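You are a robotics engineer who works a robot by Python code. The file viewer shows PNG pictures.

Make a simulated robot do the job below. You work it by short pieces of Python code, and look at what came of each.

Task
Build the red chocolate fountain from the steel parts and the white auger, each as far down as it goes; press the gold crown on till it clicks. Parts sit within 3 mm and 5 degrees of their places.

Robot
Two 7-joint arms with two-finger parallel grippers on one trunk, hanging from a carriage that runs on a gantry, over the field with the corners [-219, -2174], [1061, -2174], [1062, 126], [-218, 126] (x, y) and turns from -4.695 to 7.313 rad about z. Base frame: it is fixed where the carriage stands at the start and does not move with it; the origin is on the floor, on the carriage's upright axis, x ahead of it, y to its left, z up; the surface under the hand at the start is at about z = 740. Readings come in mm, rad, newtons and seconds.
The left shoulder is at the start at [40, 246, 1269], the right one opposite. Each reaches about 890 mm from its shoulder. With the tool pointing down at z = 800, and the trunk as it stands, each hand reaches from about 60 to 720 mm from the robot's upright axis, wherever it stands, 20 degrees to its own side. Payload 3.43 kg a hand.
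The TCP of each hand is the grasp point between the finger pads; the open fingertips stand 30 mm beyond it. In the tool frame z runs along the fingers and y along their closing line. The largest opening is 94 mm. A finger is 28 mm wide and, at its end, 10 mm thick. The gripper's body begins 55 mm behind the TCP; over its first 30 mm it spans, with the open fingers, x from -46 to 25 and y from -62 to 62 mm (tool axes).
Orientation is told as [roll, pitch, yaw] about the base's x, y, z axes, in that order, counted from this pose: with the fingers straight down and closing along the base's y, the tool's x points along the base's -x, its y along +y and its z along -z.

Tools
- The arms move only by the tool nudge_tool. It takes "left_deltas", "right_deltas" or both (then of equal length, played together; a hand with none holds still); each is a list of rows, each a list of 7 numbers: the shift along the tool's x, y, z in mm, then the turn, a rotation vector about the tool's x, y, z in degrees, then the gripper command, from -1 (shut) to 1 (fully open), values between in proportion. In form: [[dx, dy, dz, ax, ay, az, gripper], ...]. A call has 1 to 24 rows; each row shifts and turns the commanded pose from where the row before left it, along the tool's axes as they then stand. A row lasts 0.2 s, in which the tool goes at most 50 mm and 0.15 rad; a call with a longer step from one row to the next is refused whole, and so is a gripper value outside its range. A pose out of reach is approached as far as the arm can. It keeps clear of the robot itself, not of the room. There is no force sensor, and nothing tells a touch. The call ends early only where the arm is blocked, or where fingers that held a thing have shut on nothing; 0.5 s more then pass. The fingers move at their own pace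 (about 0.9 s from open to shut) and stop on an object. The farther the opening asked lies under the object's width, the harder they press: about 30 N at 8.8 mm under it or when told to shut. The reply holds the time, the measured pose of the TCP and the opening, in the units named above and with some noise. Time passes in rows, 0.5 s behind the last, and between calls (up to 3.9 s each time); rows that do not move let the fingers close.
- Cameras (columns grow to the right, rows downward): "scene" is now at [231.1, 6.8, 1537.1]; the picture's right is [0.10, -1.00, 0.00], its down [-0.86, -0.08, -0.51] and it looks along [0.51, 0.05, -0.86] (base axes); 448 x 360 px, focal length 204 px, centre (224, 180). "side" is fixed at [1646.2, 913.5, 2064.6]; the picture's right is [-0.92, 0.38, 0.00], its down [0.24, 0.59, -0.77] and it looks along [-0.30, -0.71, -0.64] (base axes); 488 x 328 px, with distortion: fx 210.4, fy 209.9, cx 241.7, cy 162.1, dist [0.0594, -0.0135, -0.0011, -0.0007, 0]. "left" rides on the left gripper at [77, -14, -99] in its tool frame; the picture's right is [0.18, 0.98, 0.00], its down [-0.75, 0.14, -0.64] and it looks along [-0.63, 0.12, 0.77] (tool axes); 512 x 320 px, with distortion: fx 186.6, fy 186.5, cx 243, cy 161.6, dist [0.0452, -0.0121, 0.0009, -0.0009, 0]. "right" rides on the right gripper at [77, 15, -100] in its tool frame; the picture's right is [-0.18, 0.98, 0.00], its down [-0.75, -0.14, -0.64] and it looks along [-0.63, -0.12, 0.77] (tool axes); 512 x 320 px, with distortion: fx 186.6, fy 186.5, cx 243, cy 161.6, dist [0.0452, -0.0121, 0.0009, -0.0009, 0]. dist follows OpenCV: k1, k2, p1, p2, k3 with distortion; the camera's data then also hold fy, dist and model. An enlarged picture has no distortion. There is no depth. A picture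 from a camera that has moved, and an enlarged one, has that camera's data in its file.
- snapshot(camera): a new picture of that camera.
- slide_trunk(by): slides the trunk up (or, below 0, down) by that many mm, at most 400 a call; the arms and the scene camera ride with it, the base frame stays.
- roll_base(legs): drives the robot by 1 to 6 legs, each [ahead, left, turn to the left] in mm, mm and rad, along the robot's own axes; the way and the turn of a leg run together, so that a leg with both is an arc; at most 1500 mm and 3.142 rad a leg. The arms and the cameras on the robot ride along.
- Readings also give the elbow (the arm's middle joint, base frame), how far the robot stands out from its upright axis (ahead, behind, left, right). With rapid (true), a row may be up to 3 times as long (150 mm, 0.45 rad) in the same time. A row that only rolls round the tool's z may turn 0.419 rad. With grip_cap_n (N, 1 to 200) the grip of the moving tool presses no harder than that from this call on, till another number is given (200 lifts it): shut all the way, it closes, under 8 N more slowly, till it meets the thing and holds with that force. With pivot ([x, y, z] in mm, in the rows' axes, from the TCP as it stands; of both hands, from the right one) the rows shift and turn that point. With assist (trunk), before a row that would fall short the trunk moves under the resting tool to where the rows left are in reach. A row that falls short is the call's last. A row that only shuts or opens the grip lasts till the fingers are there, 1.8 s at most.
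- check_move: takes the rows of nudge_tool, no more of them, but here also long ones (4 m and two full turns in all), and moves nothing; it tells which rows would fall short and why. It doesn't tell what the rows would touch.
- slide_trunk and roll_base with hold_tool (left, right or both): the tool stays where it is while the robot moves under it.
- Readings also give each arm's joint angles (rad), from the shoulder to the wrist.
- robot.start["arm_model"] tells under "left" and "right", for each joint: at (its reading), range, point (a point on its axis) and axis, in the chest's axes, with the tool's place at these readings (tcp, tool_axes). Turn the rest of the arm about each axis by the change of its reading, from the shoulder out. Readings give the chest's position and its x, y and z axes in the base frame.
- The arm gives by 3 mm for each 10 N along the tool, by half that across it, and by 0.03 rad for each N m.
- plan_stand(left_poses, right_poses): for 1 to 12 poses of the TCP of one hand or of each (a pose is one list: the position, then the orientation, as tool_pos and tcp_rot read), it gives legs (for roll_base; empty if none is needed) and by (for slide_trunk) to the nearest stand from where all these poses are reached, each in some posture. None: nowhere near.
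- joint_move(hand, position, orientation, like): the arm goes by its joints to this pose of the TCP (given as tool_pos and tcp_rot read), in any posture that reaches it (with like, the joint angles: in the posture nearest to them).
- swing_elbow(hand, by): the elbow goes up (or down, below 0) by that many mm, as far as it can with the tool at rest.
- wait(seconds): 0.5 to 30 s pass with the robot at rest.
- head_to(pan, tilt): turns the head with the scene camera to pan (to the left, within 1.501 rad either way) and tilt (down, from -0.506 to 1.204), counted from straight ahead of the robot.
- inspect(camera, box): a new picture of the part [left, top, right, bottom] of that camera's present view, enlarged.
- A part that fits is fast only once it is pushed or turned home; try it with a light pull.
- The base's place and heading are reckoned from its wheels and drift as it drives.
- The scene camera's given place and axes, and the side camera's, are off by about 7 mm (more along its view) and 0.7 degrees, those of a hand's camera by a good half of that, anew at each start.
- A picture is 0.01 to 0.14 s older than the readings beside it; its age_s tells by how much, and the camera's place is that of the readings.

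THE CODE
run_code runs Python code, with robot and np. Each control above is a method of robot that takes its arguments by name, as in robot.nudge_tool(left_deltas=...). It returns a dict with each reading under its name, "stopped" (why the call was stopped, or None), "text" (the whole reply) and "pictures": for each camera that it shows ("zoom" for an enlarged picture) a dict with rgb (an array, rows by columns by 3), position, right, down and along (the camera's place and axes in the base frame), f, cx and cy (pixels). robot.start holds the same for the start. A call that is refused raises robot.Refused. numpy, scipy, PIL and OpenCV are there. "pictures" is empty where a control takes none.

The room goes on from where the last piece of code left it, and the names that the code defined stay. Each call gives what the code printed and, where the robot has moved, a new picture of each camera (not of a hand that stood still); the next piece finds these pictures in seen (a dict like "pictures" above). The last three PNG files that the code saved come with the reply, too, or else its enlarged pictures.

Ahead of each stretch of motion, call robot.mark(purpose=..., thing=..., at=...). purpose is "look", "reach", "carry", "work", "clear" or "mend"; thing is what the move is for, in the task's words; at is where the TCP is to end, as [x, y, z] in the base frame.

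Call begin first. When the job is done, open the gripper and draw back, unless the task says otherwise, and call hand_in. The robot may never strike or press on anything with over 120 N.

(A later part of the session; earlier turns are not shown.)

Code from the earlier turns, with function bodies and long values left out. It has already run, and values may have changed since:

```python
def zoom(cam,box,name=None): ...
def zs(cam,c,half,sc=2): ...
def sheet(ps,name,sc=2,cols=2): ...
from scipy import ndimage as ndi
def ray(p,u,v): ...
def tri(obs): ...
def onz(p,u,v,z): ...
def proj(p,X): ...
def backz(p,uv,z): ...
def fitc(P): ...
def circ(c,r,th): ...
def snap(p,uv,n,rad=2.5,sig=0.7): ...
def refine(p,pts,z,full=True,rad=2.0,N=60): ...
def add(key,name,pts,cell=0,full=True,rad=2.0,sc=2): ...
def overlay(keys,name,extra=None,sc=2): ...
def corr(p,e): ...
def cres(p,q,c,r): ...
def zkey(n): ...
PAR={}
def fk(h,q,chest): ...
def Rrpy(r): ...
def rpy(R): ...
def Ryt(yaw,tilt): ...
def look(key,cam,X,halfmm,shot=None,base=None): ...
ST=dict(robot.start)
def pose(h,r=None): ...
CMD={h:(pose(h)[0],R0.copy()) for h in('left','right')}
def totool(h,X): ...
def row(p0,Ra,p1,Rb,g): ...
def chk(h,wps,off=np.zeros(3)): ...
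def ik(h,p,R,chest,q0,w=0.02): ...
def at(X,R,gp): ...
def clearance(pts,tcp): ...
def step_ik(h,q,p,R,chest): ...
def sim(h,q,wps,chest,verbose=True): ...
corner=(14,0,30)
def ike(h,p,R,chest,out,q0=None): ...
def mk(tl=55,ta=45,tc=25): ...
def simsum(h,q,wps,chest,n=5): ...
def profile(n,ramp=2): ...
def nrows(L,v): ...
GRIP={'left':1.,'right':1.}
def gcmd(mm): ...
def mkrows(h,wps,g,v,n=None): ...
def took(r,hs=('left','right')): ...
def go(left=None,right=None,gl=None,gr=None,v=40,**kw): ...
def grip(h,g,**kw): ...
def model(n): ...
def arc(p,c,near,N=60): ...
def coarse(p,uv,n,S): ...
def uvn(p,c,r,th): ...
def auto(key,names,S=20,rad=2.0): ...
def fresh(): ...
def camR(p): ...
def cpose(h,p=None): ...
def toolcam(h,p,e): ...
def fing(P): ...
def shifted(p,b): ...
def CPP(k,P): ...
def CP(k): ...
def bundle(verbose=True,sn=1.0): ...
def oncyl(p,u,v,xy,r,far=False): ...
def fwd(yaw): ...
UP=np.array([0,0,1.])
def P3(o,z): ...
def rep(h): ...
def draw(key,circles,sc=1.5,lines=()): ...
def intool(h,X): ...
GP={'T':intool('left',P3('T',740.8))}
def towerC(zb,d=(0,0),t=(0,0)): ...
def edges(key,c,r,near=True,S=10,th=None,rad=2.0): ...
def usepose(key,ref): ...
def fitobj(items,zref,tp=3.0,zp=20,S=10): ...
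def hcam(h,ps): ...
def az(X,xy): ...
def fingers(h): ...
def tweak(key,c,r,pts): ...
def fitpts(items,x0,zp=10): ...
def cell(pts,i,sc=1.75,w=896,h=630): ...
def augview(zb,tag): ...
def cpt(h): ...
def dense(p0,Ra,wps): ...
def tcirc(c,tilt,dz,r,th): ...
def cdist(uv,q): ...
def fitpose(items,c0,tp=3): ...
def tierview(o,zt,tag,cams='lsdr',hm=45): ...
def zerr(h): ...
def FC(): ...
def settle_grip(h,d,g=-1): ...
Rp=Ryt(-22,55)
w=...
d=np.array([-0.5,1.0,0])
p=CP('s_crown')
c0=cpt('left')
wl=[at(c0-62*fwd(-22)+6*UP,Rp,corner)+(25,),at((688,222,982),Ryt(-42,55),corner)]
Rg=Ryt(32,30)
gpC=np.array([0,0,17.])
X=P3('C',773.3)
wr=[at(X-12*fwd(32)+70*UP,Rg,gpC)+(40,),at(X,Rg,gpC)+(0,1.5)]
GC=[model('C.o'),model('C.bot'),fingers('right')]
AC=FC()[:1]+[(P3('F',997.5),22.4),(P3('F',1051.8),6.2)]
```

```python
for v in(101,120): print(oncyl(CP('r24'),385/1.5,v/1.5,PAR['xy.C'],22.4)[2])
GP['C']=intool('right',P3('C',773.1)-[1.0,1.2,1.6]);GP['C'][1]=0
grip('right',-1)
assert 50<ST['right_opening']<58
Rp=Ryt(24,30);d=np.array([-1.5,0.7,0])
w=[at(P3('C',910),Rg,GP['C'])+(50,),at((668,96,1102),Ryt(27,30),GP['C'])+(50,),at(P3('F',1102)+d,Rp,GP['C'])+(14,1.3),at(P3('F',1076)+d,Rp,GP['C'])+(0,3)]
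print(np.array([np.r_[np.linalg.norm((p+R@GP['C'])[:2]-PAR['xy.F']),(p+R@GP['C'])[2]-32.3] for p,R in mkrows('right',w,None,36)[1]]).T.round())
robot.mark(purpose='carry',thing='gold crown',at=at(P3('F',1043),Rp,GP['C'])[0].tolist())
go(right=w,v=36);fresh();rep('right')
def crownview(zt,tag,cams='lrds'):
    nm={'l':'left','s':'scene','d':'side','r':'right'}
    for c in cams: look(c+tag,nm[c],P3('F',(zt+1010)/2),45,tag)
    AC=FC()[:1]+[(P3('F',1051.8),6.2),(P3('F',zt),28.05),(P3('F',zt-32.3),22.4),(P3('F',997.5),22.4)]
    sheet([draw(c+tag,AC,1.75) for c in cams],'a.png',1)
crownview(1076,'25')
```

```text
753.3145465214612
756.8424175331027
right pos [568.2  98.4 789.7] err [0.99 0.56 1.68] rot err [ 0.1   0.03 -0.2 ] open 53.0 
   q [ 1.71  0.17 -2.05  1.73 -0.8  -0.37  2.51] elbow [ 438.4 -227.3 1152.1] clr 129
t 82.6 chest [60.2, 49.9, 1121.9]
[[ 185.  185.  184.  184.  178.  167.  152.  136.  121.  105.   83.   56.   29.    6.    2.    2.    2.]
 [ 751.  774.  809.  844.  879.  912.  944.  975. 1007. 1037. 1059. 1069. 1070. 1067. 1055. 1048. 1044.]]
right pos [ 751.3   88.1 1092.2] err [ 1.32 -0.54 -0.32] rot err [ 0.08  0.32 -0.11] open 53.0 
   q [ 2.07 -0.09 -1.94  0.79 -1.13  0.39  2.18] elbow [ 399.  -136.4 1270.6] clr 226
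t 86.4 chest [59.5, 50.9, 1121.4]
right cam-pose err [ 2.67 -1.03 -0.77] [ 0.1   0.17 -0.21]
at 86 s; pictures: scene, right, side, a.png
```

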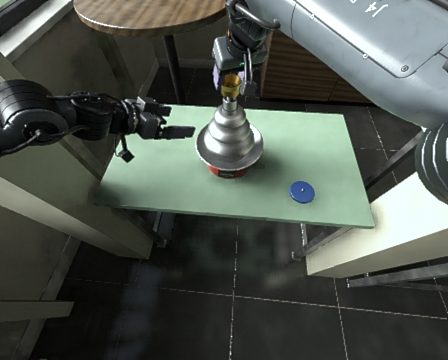

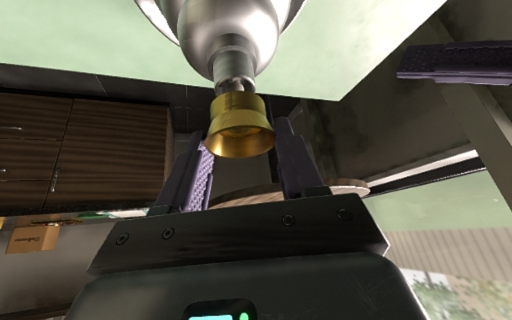

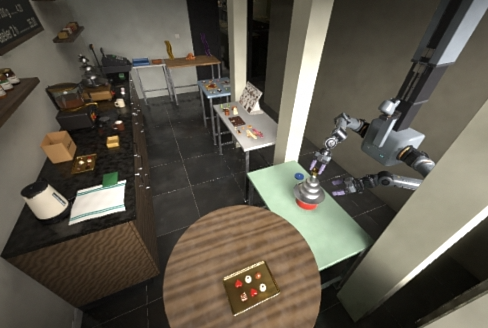

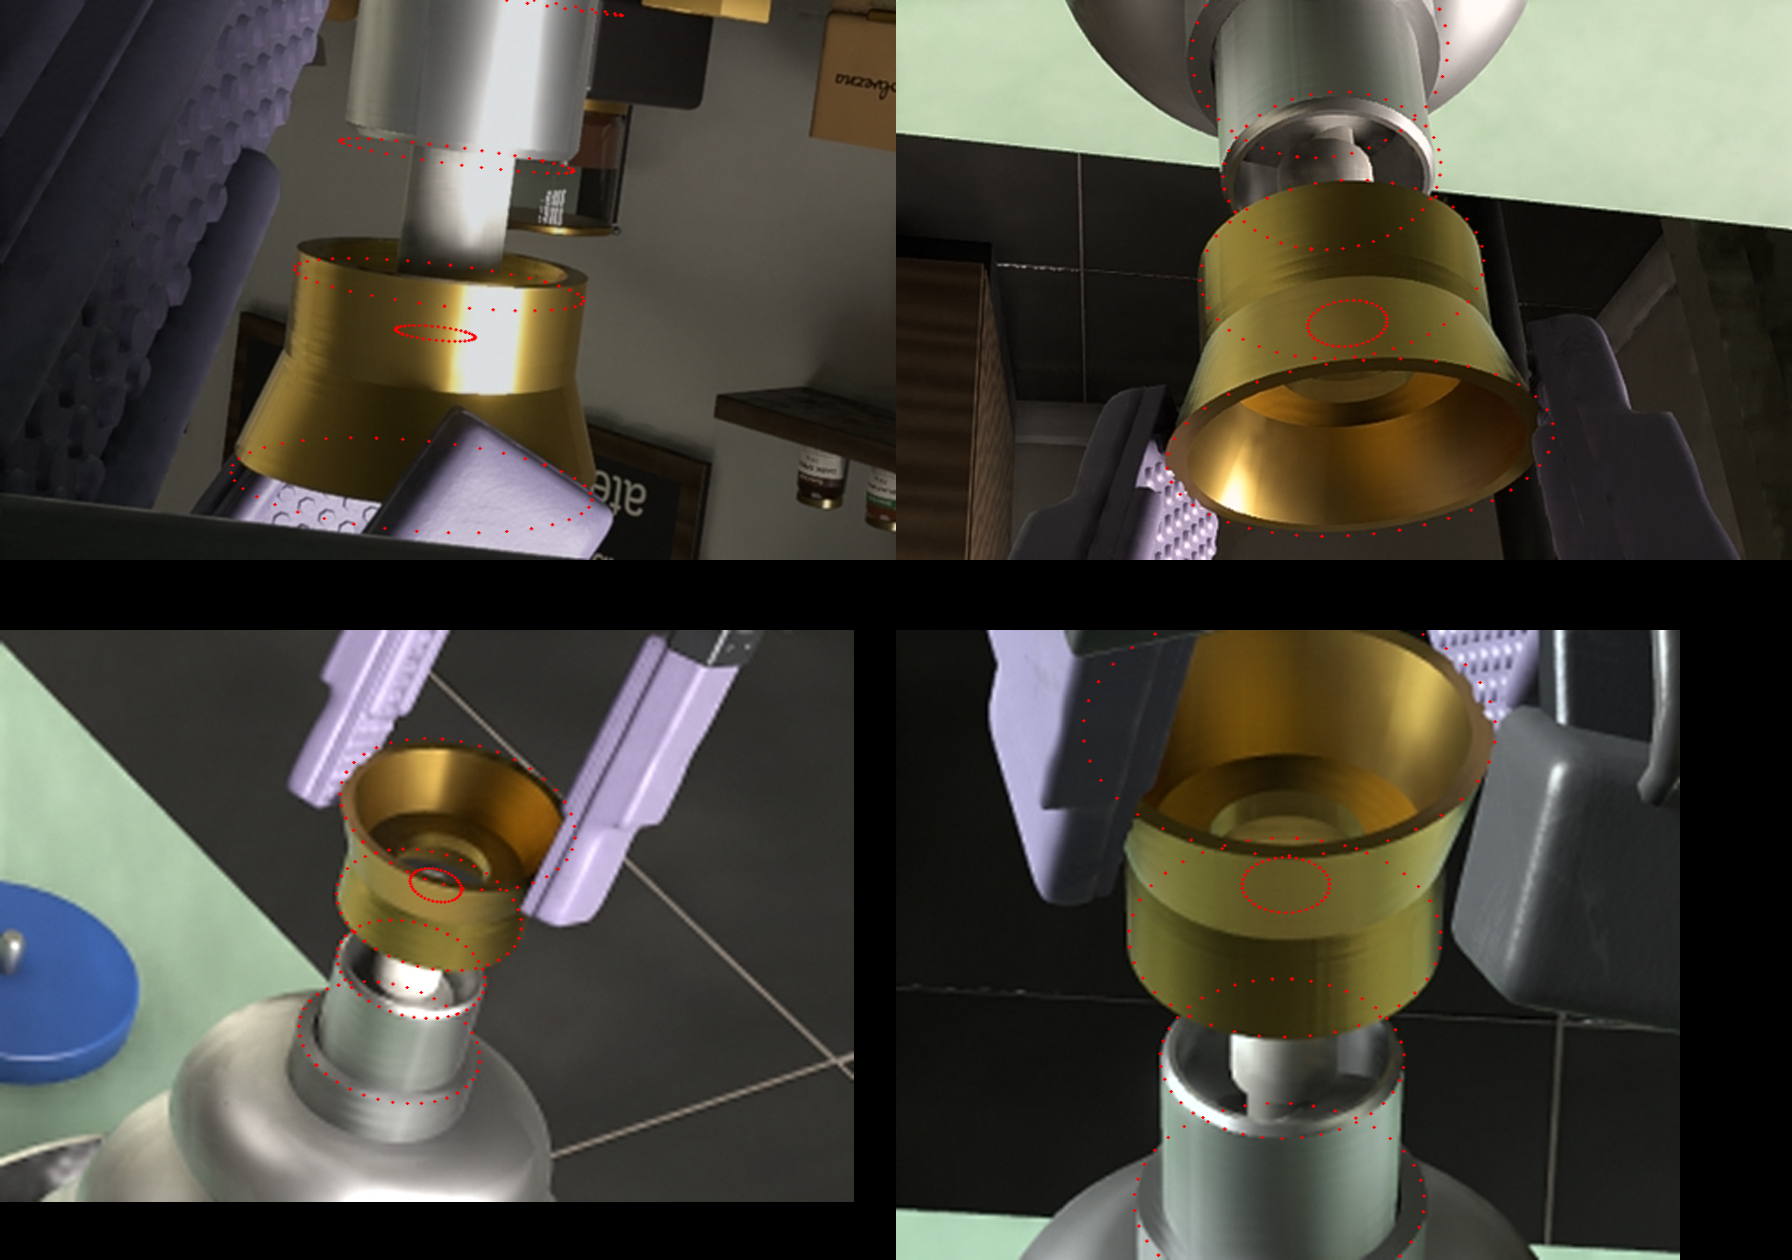

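```python
tweak('l25',P3('F',1022.9),17.9,cell([(345,121),(400,135),(460,143),(530,150),(578,150)],0))
tweak('r25',P3('F',1022.9),17.9,cell([(1220,170),(1250,125),(1330,97),(1400,115),(1434,170)],1))
items=[('l25',cell([(298,246),(340,237),(395,239),(520,251),(570,264),(587,277),(540,287),(440,281),(340,263)],0),-32.3,22.4),
('d25',edges('d25',P3('F',1075),28.05,False,4),0,28.05),('d25',edges('d25',P3('F',1075),24.96,False,4),0,24.96),('d25',edges('d25',P3('F',1042.7),22.4,True,4),-32.3,22.4),
('s25',edges('s25',P3('F',1042.7),22.4,True,5),-32.3,22.4),('s25',cell([(1140,818),(1200,845),(1280,857),(1380,843),(1460,800),(1493,740)],3),0,28.05),
('r25',edges('r25',P3('F',1075),28.05,False,6),0,28.05),('r25',edges('r25',P3('F',1042.7),22.4,True,6),-32.3,22.4)]
x=fitpose(items,P3('F',1076))
print(tcirc(x[:3],x[3:],-32.3,0,np.zeros(1)))
```

```text
tweak l25 [ 6.22 -3.67] [ 4.16 -1.83 -2.61 -0.7   4.1 ]
tweak r25 [-3.11  3.35] [ 0.05  0.23 -0.24  0.06  0.15]
off [-0.16  0.06 -0.76] tilt [0.16 0.2 ] sd [0.08 0.08 0.06 0.22 0.2 ] [1.87, 0.21, 0.14, 0.28, 0.26, 0.55, 0.2, 0.15]
[[ -0.27   0.15 -33.06]]
at 86 s; pictures: none, as the robot has not moved
```

```python
GP['C']=intool('right',P3('F',1076)+[-0.25,0.1,-0.8])
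go(right=[at(P3('F',1051),Rp,GP['C'])],v=7)
ok=zerr('right')<2.0
if ok:
    w=[at(P3('F',1044),Rp,GP['C'])+(2,),at(P3('F',1039)+1.1*fwd(24),Rp,GP['C'])]
    robot.mark(purpose='work',thing='gold crown',at=w[-1][0].tolist())
    go(right=w,v=3)
fresh();rep('right');crownview(1044,'26')
```

```text
right pos [ 753.    89.6 1066.2] err [ 2.77  1.06 -2.12] rot err [ 0.08  0.32 -0.11] open 53.0 
   q [ 2.05 -0.07 -1.96  0.86 -1.09  0.36  2.23] elbow [ 404.5 -143.1 1264.1] clr 218
t 87.8 chest [59.5, 50.9, 1121.9]
right pos [ 754.1   89.6 1061.3] err [2.87 0.61 4.98] rot err [ 0.19 -0.19 -0.22] open 53.0 
   q [ 2.03 -0.06 -1.95  0.88 -1.08  0.33  2.24] elbow [ 407.8 -149.1 1263. ] clr 213
t 89.2 chest [59.8, 50.8, 1120.1]
right cam-pose err [ 3.05 -0.05  4.93] [ 0.16 -0.22 -0.23]
at 89 s; pictures: scene, right, side, a.png
```

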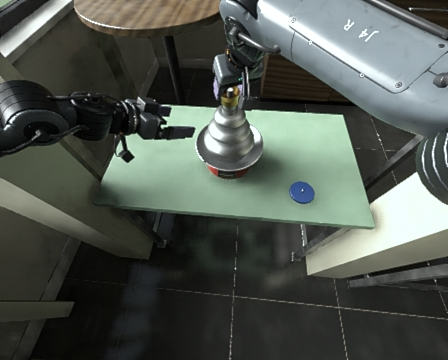

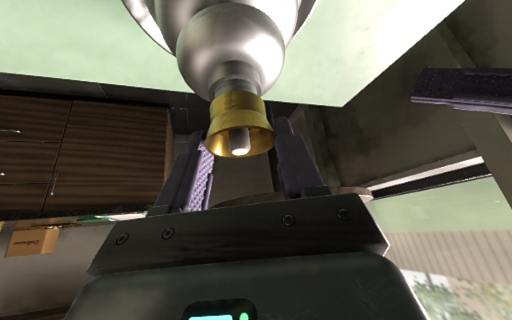

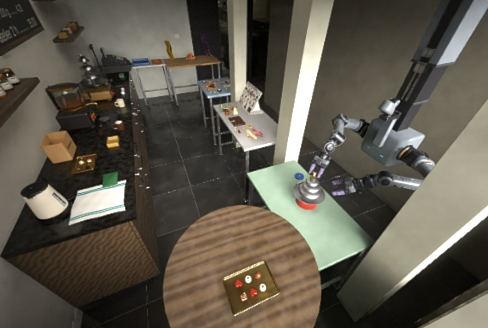

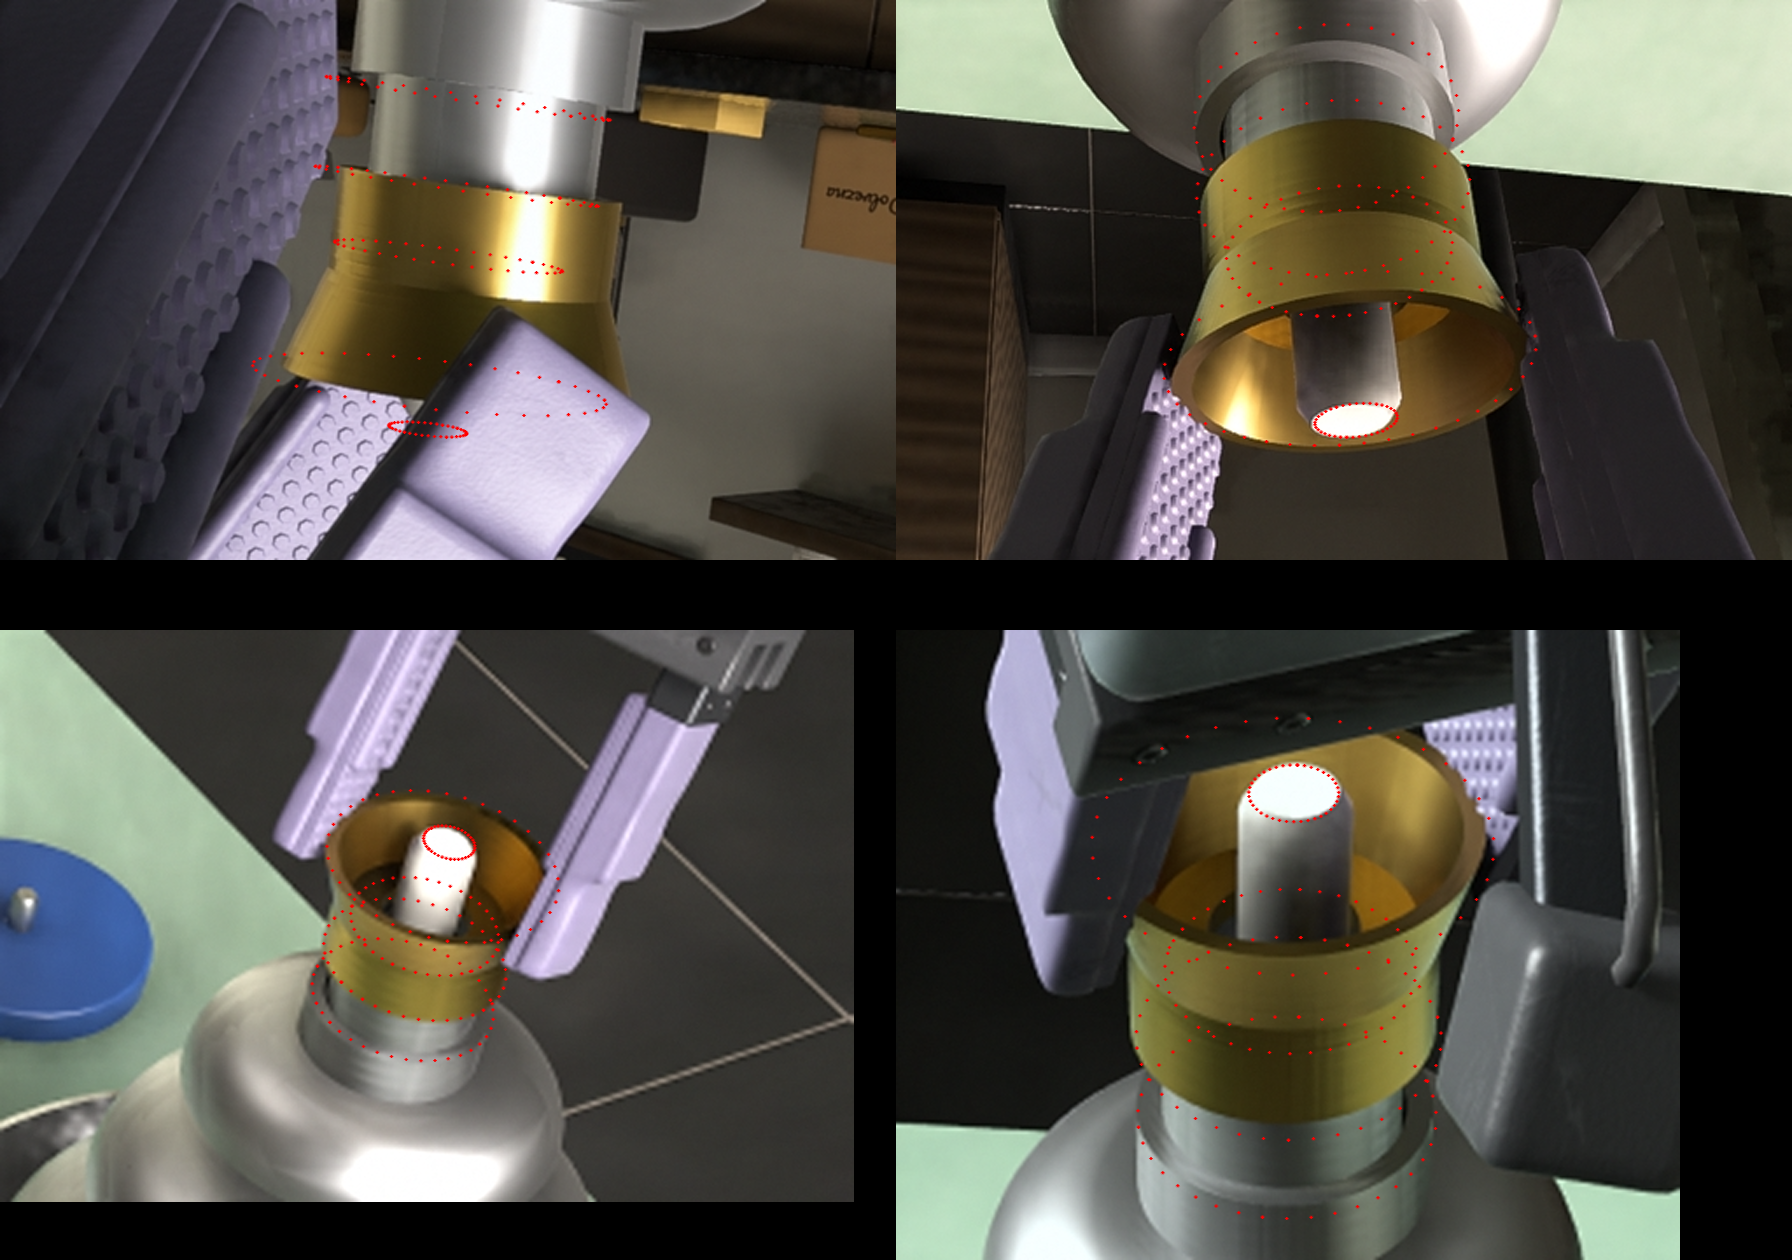

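```python
def survey(tag,S=7):
    look('s%sw'%tag,'scene',P3('F',900),125,tag);look('d%sw'%tag,'side',P3('F',900),125,tag);look('s%su'%tag,'scene',P3('F',985),70,tag);look('d%su'%tag,'side',P3('F',985),70,tag)
    sw,dw,su,du=['s%sw'%tag,'d%sw'%tag,'s%su'%tag,'d%su'%tag]
    for nm,c,ks in(('bowl',model('B.rim'),(sw,dw)),('large rim',(P3('B',870.5),84.2),(sw,dw)),('mid rim',(P3('B',917.8),66),(sw,dw)),('small rim',(P3('B',962.6),47.9),(su,du)),('small collar',(P3('B',997.5),22.4),(su,du)),('crown bottom',(P3('B',1012),22.4),(su,du))):
        print(nm,end=' ');fitobj([(k,c,1) for k in ks],c[0][2],S=S)
    cs=[model('B.rim'),(P3('B',870.5),84.2),(P3('B',917.8),66),(P3('B',962.6),47.9),(P3('B',997.5),22.4)]
    return [draw(k,cs,1.75) for k in(sw,dw)]
sheet(survey('26'),'a.png',1)
def lz(key,u,v,r,xy=None): return oncyl(CP(key),u,v,PAR['xy.F'] if xy is None else xy,r)[2]
def prof(key,X0,X1,n=400):
    p=CP(key);X=np.linspace(X0,X1,n);uv=proj(p,X)-0.5;im=ndi.gaussian_filter(p['rgb'].astype(float),(0.6,0.6,0))
    v=np.stack([ndi.map_coordinates(im[...,c],[uv[:,1],uv[:,0]],order=3,mode='nearest') for c in range(3)],-1);g=np.linalg.norm(np.gradient(v,axis=0),axis=1)
    from scipy.signal import find_peaks
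    i,_=find_peaks(g,prominence=g.max()*0.12);return [(round(float(X[j,2]),1),round(float(g[j]),1)) for j in i]
a=np.arctan2(*(CP('l24')['position'][:2]-PAR['xy.F'])[::-1])
for k in('l24','l26'):
    for da in(-0.8,0.7):
        e=np.array([np.cos(a+da),np.sin(a+da),0]);print(k,prof(k,P3('F',990)+e*19,P3('F',1035)+e*19))
```

```text
bowl offset [-0.02 -0.28  0.07] lean deg [0. 0.] [('s26w', 34, 0.2), ('d26w', 21, 0.3)]
large rim offset [0.83 0.71 1.26] lean deg [0. 0.] [('s26w', 34, 0.2), ('d26w', 32, 0.3)]
mid rim offset [-0.24  1.21  0.42] lean deg [0. 0.] [('s26w', 37, 0.2), ('d26w', 38, 0.2)]
small rim offset [1.39 0.93 0.18] lean deg [0. 0.] [('s26u', 36, 0.3), ('d26u', 34, 0.4)]
small collar offset [0.86 0.76 1.16] lean deg [0. 0.] [('s26u', 33, 0.4), ('d26u', 21, 4.5)]
crown bottom offset [1.23 1.55 0.92] lean deg [0. 0.] [('s26u', 38, 0.4), ('d26u', 39, 0.3)]
l24 [(994.1, 16.5), (1019.7, 3.8), (1021.0, 18.9), (1025.5, 7.8), (1026.5, 9.1), (1027.1, 5.7), (1028.1, 5.4), (1028.6, 3.5), (1030.6, 7.9), (1031.2, 13.1), (1031.8, 7.6)]
l24 [(994.3, 10.2), (1015.6, 1.8), (1017.0, 2.1), (1017.6, 2.8), (1019.1, 2.8), (1019.8, 2.5), (1021.0, 12.1)]
l26 [(995.5, 20.2), (1010.9, 44.5), (1027.6, 58.4), (1031.5, 16.9)]
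l26 [(996.0, 8.5), (1011.1, 17.9), (1021.2, 2.9), (1022.7, 4.2), (1023.3, 4.1), (1023.7, 3.0), (1025.2, 6.3), (1026.7, 4.6), (1027.7, 2.6), (1029.0, 3.9), (1030.9, 2.5)]
at 89 s; pictures: a.png
```

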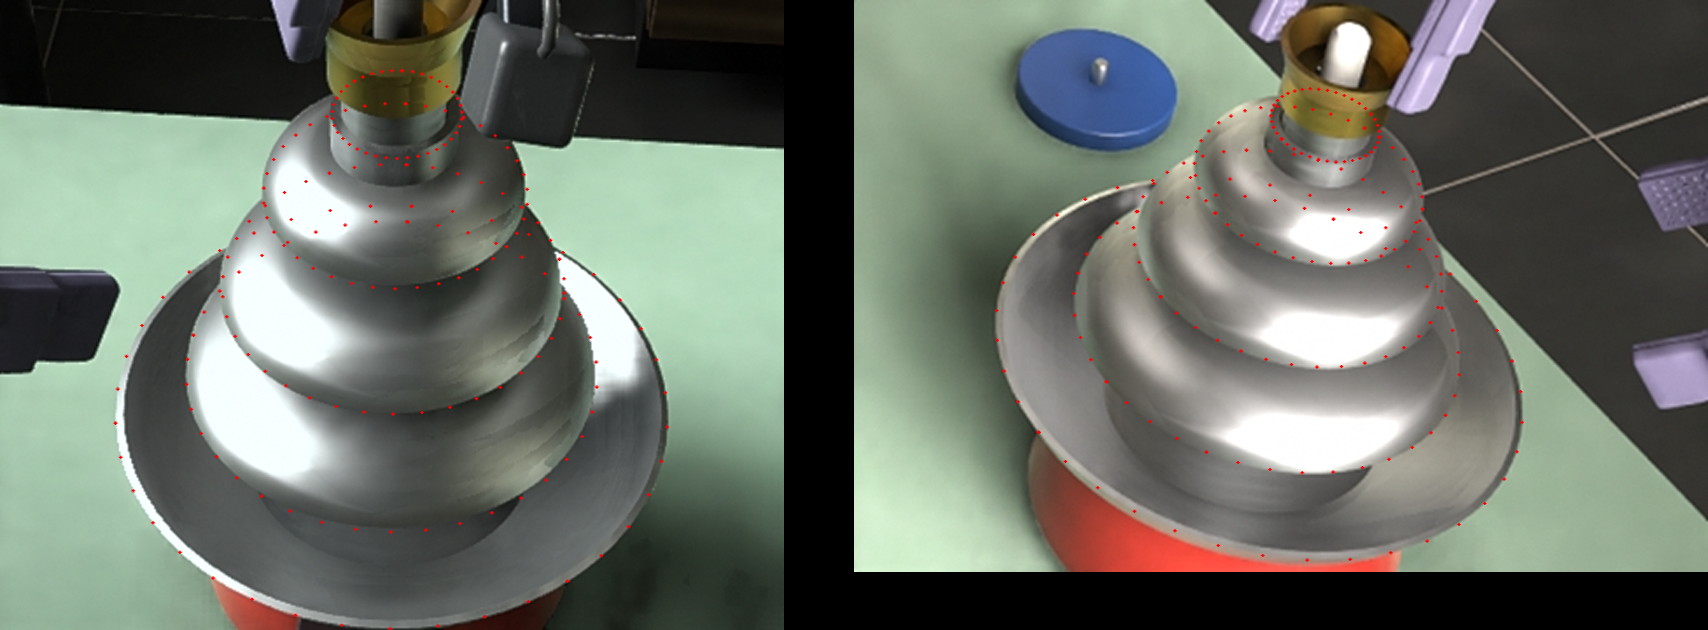

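```python
def gap(k):
    for da in(-0.8,-0.2,0.7):
        e=np.array([np.cos(a+da),np.sin(a+da),0]);print(k,[t for t in prof(k,P3('F',990)+e*20,P3('F',1022)+e*20,321) if t[1]>4])
tgt=(CMD['right'][0]+[-1.7,-1.4,-3.0],Rp)
robot.mark(purpose='work',thing='gold crown',at=tgt[0].tolist())
go(right=[tgt],v=2);fresh();rep('right');crownview(1044,'27')
for k in('l26','l27'): usepose(k,'l24');gap(k)
gap('l24')
```

```text
right pos [ 752.8   87.9 1061. ] err [3.27 0.31 7.68] rot err [ 0.47 -0.44 -0.14] open 53.0 
   q [ 2.03 -0.05 -1.94  0.9  -1.07  0.31  2.24] elbow [ 404.2 -151.6 1263. ] clr 209
t 89.9 chest [60.1, 50.9, 1120.0]
right cam-pose err [ 3.15 -0.43  8.08] [ 0.41 -0.43 -0.27]
l26 [(993.5, 16.9), (1009.0, 26.8)]
l26 [(993.5, 7.1), (993.9, 17.2), (1007.9, 15.6), (1009.0, 28.8)]
l26 [(993.8, 14.9), (1009.3, 32.0)]
l27 [(993.3, 16.1), (1008.8, 20.1)]
l27 [(993.6, 8.5), (1008.0, 16.8), (1008.8, 32.6)]
l27 [(993.6, 15.0), (1008.7, 22.0)]
l24 [(994.0, 13.5), (1020.9, 15.6)]
l24 [(994.3, 10.9)]
l24 [(994.1, 10.8), (1020.9, 11.3)]
at 90 s; pictures: scene, side, a.png
```

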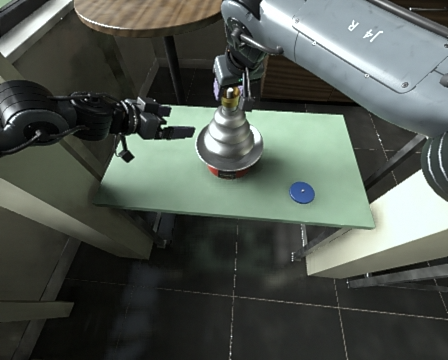

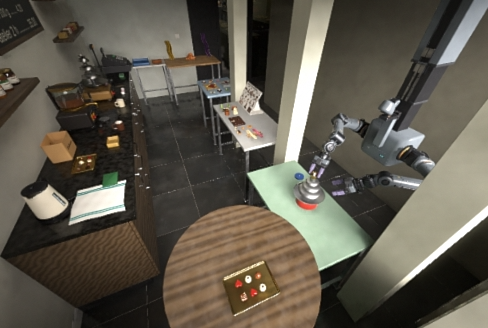

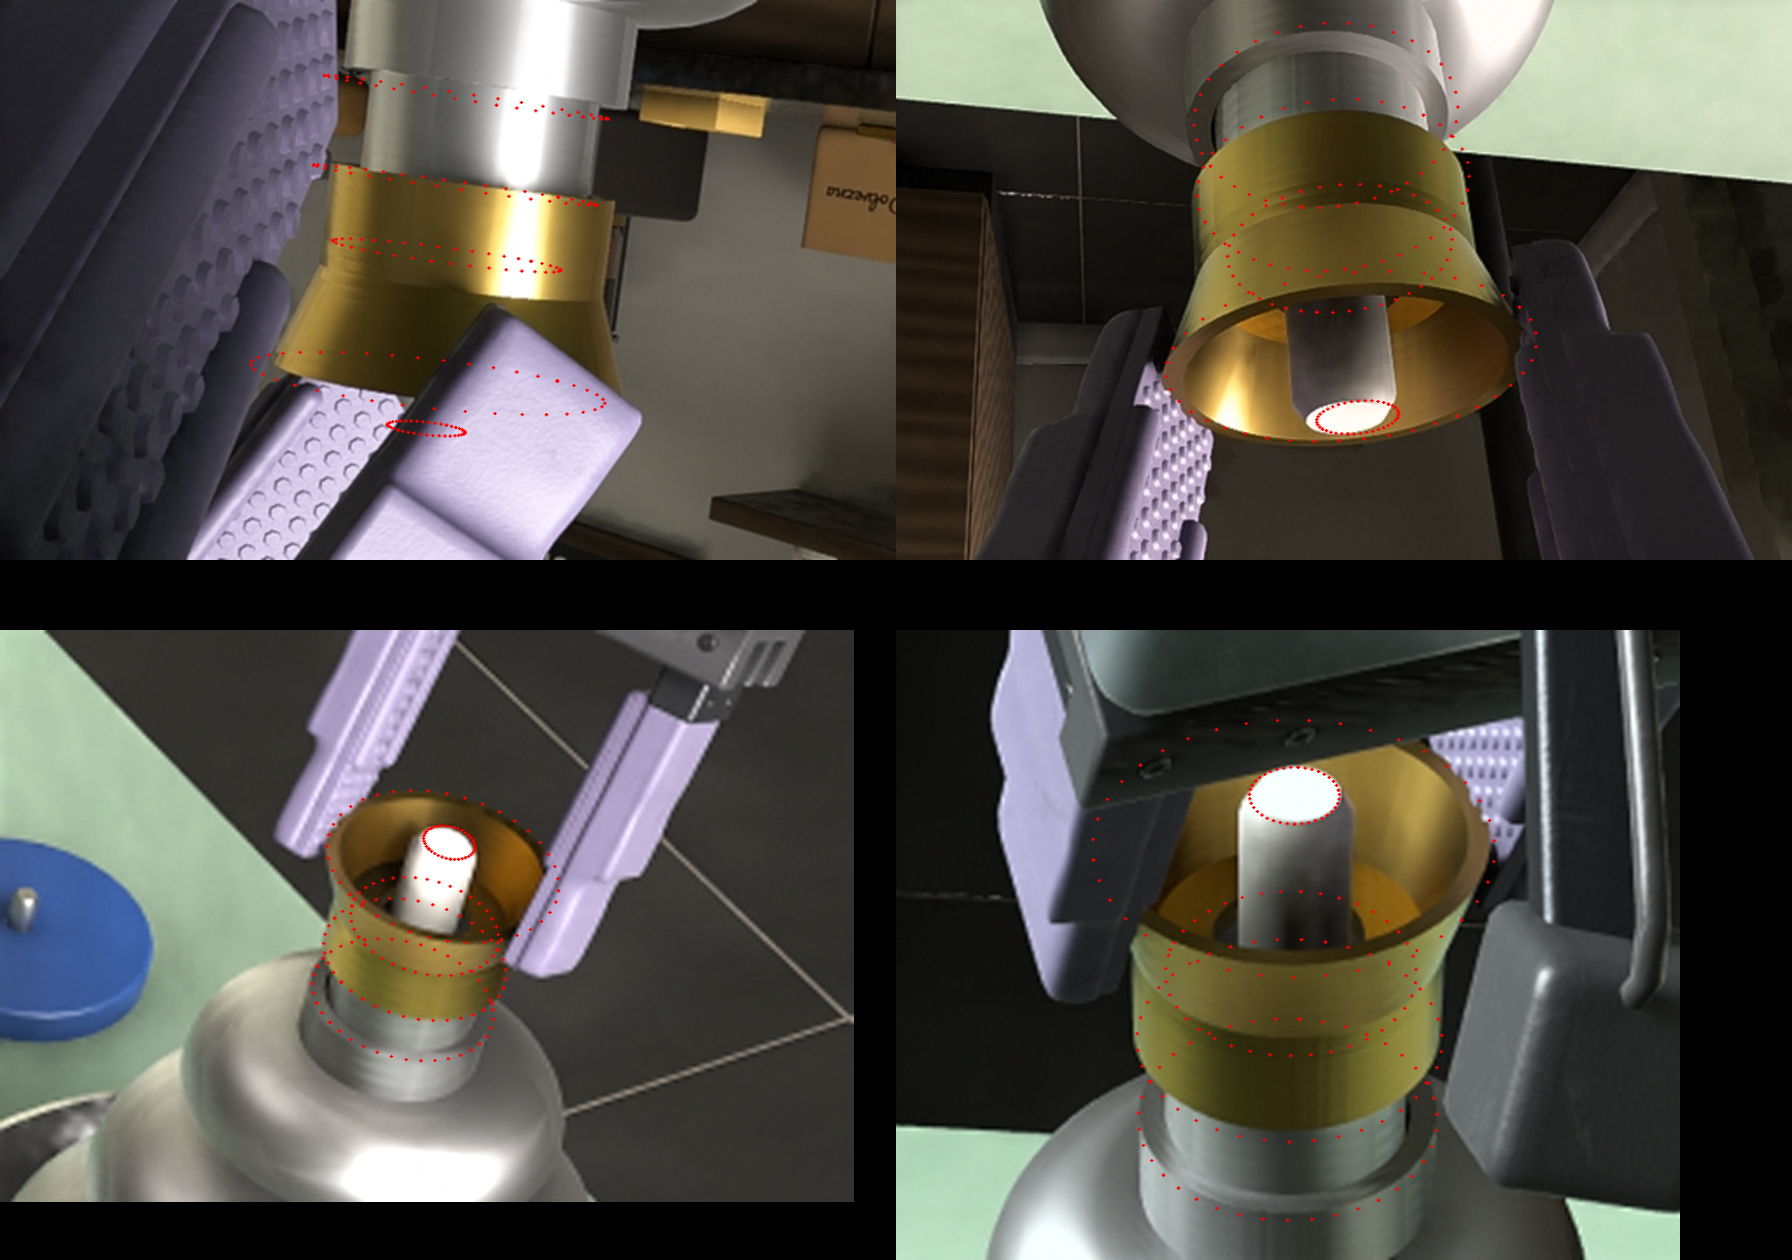

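```python
tgt=(CMD['right'][0]+[0.2,0,12.3],Rp)
robot.mark(purpose='work',thing='gold crown',at=tgt[0].tolist())
go(right=[tgt],v=4);fresh();rep('right');crownview(1044,'28','ls')
usepose('l28','l24');gap('l28')
```

```text
right pos [ 751.9   87.7 1061.1] err [ 2.17  0.11 -4.52] rot err [-0.11  0.12 -0.19] open 53.0 
   q [ 2.04 -0.06 -1.95  0.87 -1.09  0.34  2.23] elbow [ 406.1 -149.2 1260. ] clr 213
t 91.3 chest [59.8, 49.5, 1120.2]
right cam-pose err [ 2.29  0.25 -5.9 ] [-0.13  0.16 -0.15]
l28 [(993.9, 14.9), (1009.2, 20.6)]
l28 [(994.0, 9.2), (1008.3, 20.5), (1009.2, 32.3)]
l28 [(993.8, 16.9), (1009.1, 23.4)]
at 91 s; pictures: scene, side, a.png
```

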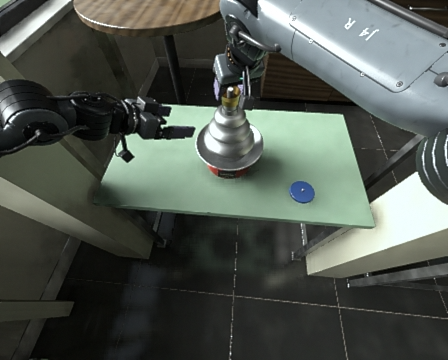

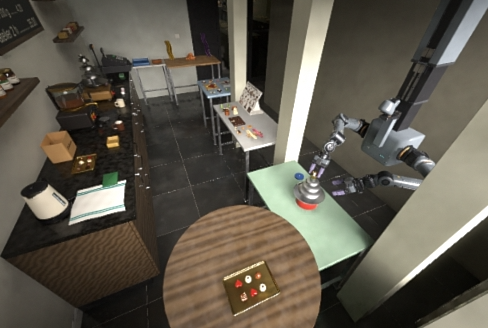

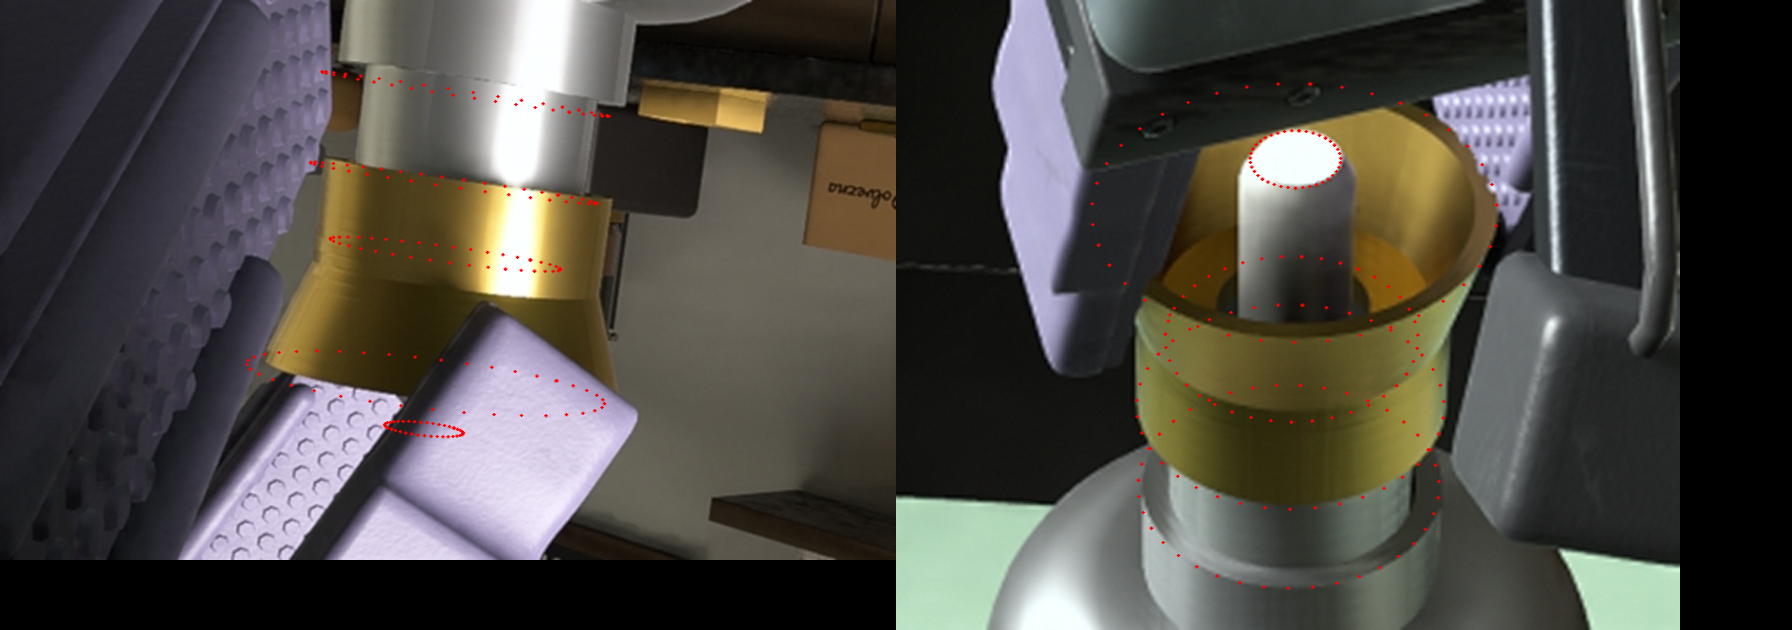

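```python
p,R=CMD['right'];p1=p+[0,0,-3.8]
end=p1+95*UP-95*fwd(24)+[0,-45,0]
robot.mark(purpose='clear',thing='gold crown',at=end.tolist())
r=robot.nudge_tool(right_deltas=[[float(v) for v in row(p,R,p1,R,-1)],[0,0,0,0,0,0,1]]);CMD['right']=(p1,R);GRIP['right']=1.;took(r,['right'])
go(right=[(p1+50*UP-22*fwd(24),R,30),(end,R)],v=32);fresh()
ims=survey('29')
look('l29','left',P3('F',1020),45,'29');usepose('l29','l24');gap('l29')
look('l29w','left',P3('F',950),125,'29');look('s29t','scene',P3('F',1035),40,'29');look('d29t','side',P3('F',1035),40,'29')
print('auger top',end=' ');fitobj([(k,(P3('B',1051.8),6.2),0) for k in('s29t','d29t')],1052,S=5)
print('crown rim',end=' ');fitobj([(k,(P3('B',1044.5),28.05),0) for k in('s29t','d29t')],1044.5,S=6)
sheet(ims+[draw('l29w',[],1.75),draw('d29t',[],1.75)],'a.png',1)
```

```text
right pos [ 752.2   87.9 1060.7] err [ 2.47  0.31 -1.12] rot err [ 0.21  0.13 -0.14] open 94.4 
   q [ 2.03 -0.06 -1.94  0.88 -1.09  0.33  2.23] elbow [ 407.1 -147.8 1263.3] clr 212
t 92.6 chest [60.1, 49.6, 1120.4]
right pos [ 665.8    5.1 1157.2] err [2.85 1.15 0.38] rot err [ 0.03  0.18 -0.22] open 94.4 
   q [ 2.25  0.3  -1.79  1.38 -1.26  0.3   2.33] elbow [ 363.  -266.4 1325.8] clr 121
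t 94.7 chest [60.3, 49.8, 1122.5]
bowl offset [-0.01 -0.21  0.08] lean deg [0. 0.] [('s29w', 34, 0.2), ('d29w', 21, 0.4)]
large rim offset [-0.    0.36  1.31] lean deg [0. 0.] [('s29w', 38, 0.2), ('d29w', 35, 0.3)]
mid rim offset [-1.45  0.67  0.33] lean deg [0. 0.] [('s29w', 38, 0.2), ('d29w', 38, 0.2)]
small rim offset [-0.1   0.27  0.14] lean deg [0. 0.] [('s29u', 37, 0.2), ('d29u', 38, 0.3)]
small collar offset [-0.77  0.04  1.03] lean deg [0. 0.] [('s29u', 37, 0.5), ('d29u', 24, 4.7)]
crown bottom offset [-0.47  0.68  0.77] lean deg [0. 0.] [('s29u', 38, 0.2), ('d29u', 40, 0.3)]
l29 [(993.8, 15.8), (1009.1, 20.0)]
l29 [(994.1, 8.8), (1008.1, 19.3), (1009.1, 37.6)]
l29 [(993.8, 16.5), (1009.1, 21.2)]
auger top offset [ 0.36  0.36 -0.26] lean deg [ 0. -0.] [('s29t', 58, 0.4), ('d29t', 47, 0.3)]
crown rim offset [-0.45  0.59  0.29] lean deg [0. 0.] [('s29t', 74, 0.4), ('d29t', 68, 0.4)]
at 95 s; pictures: scene, right, side, a.png
```

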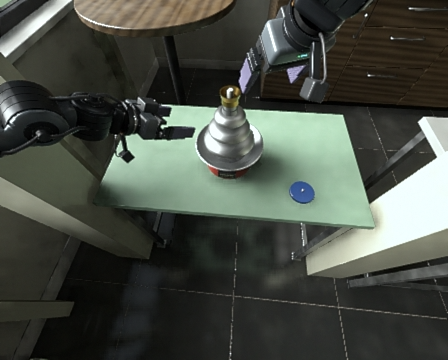

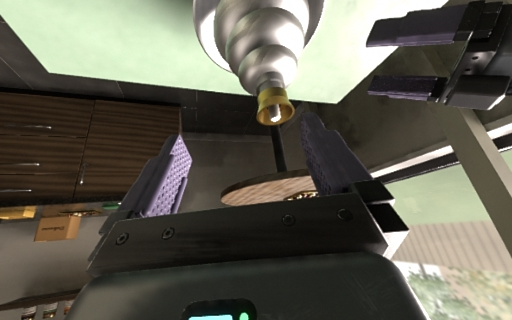

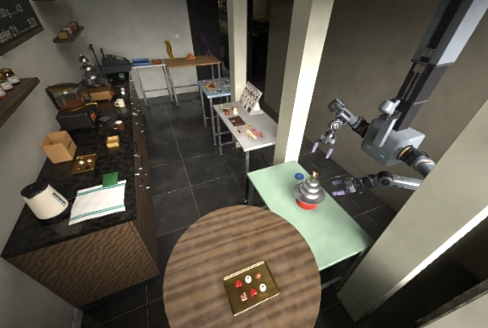

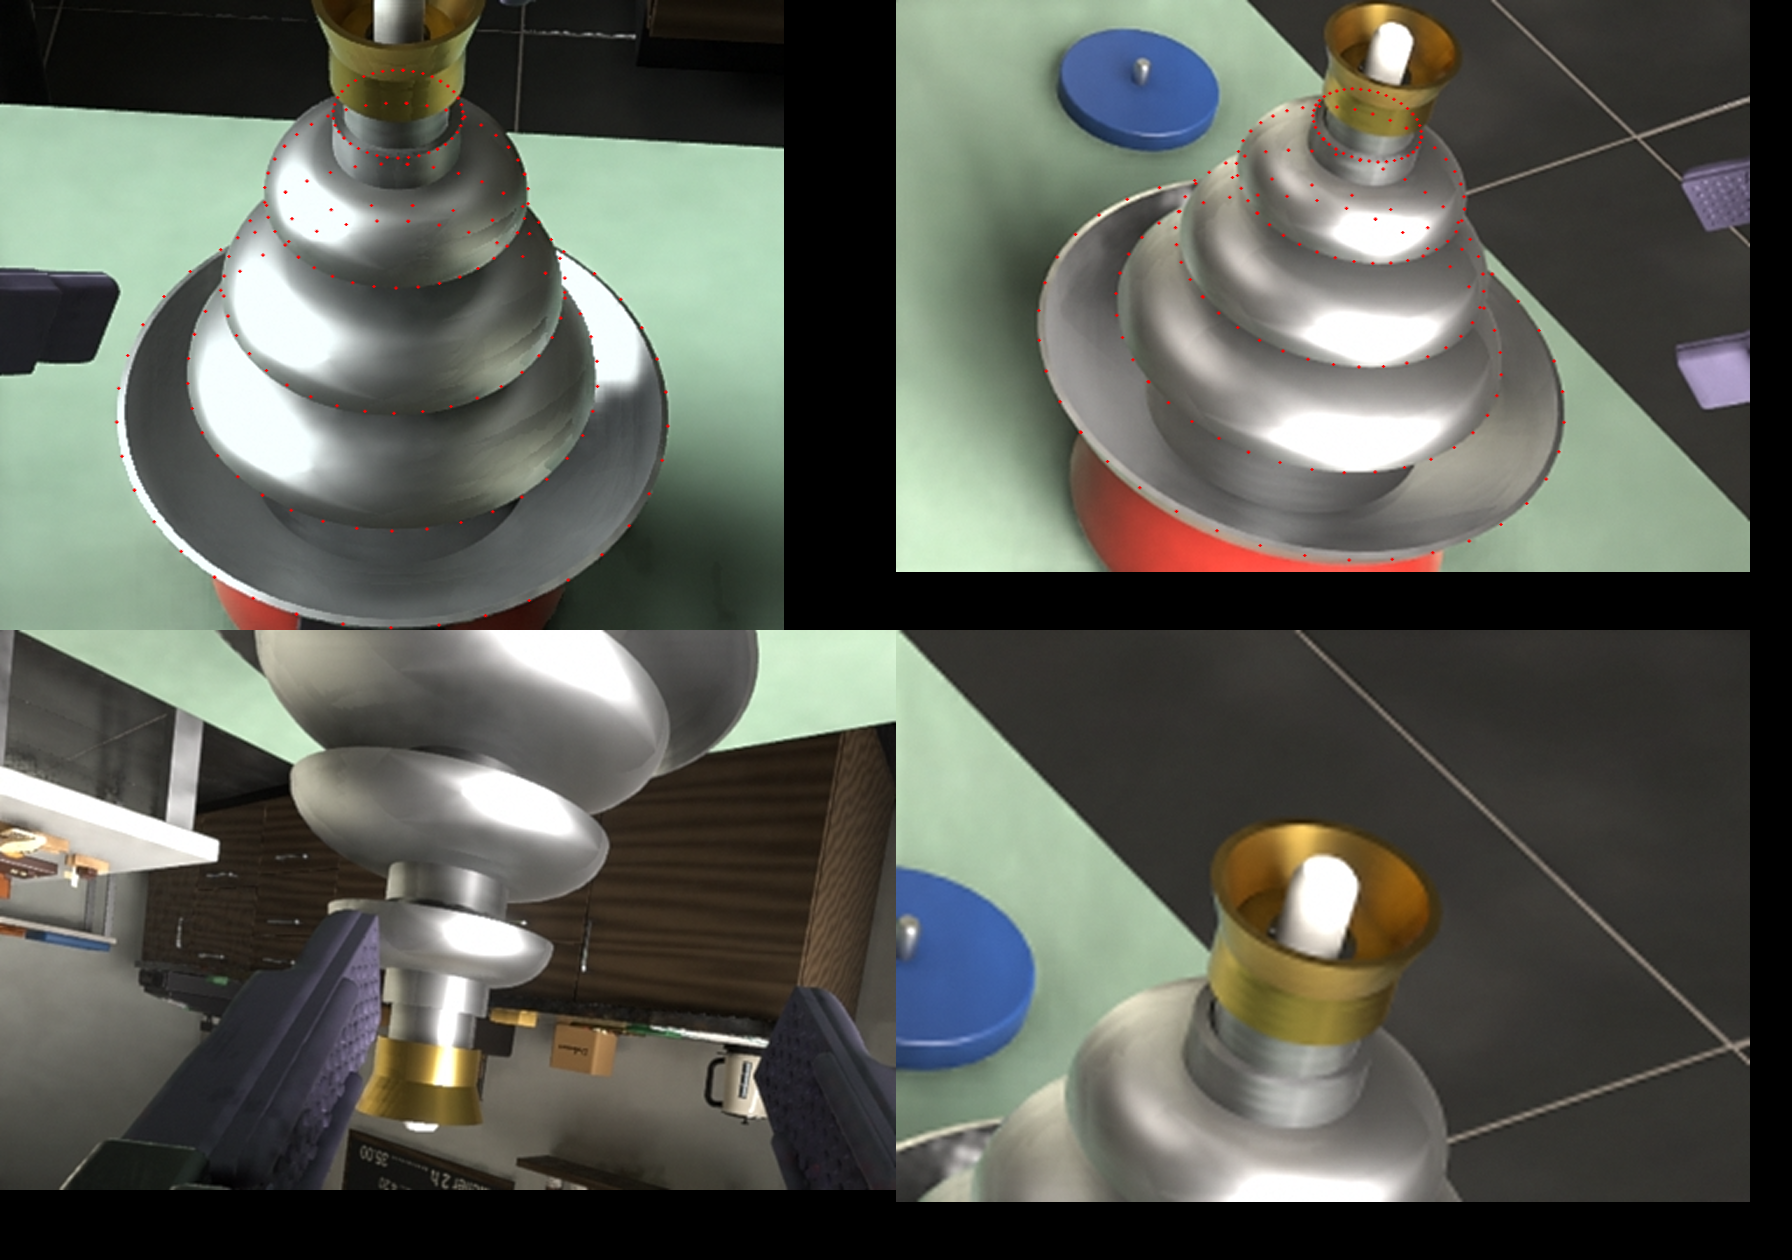

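Request:
hand_in()

```text
Handed in.
```

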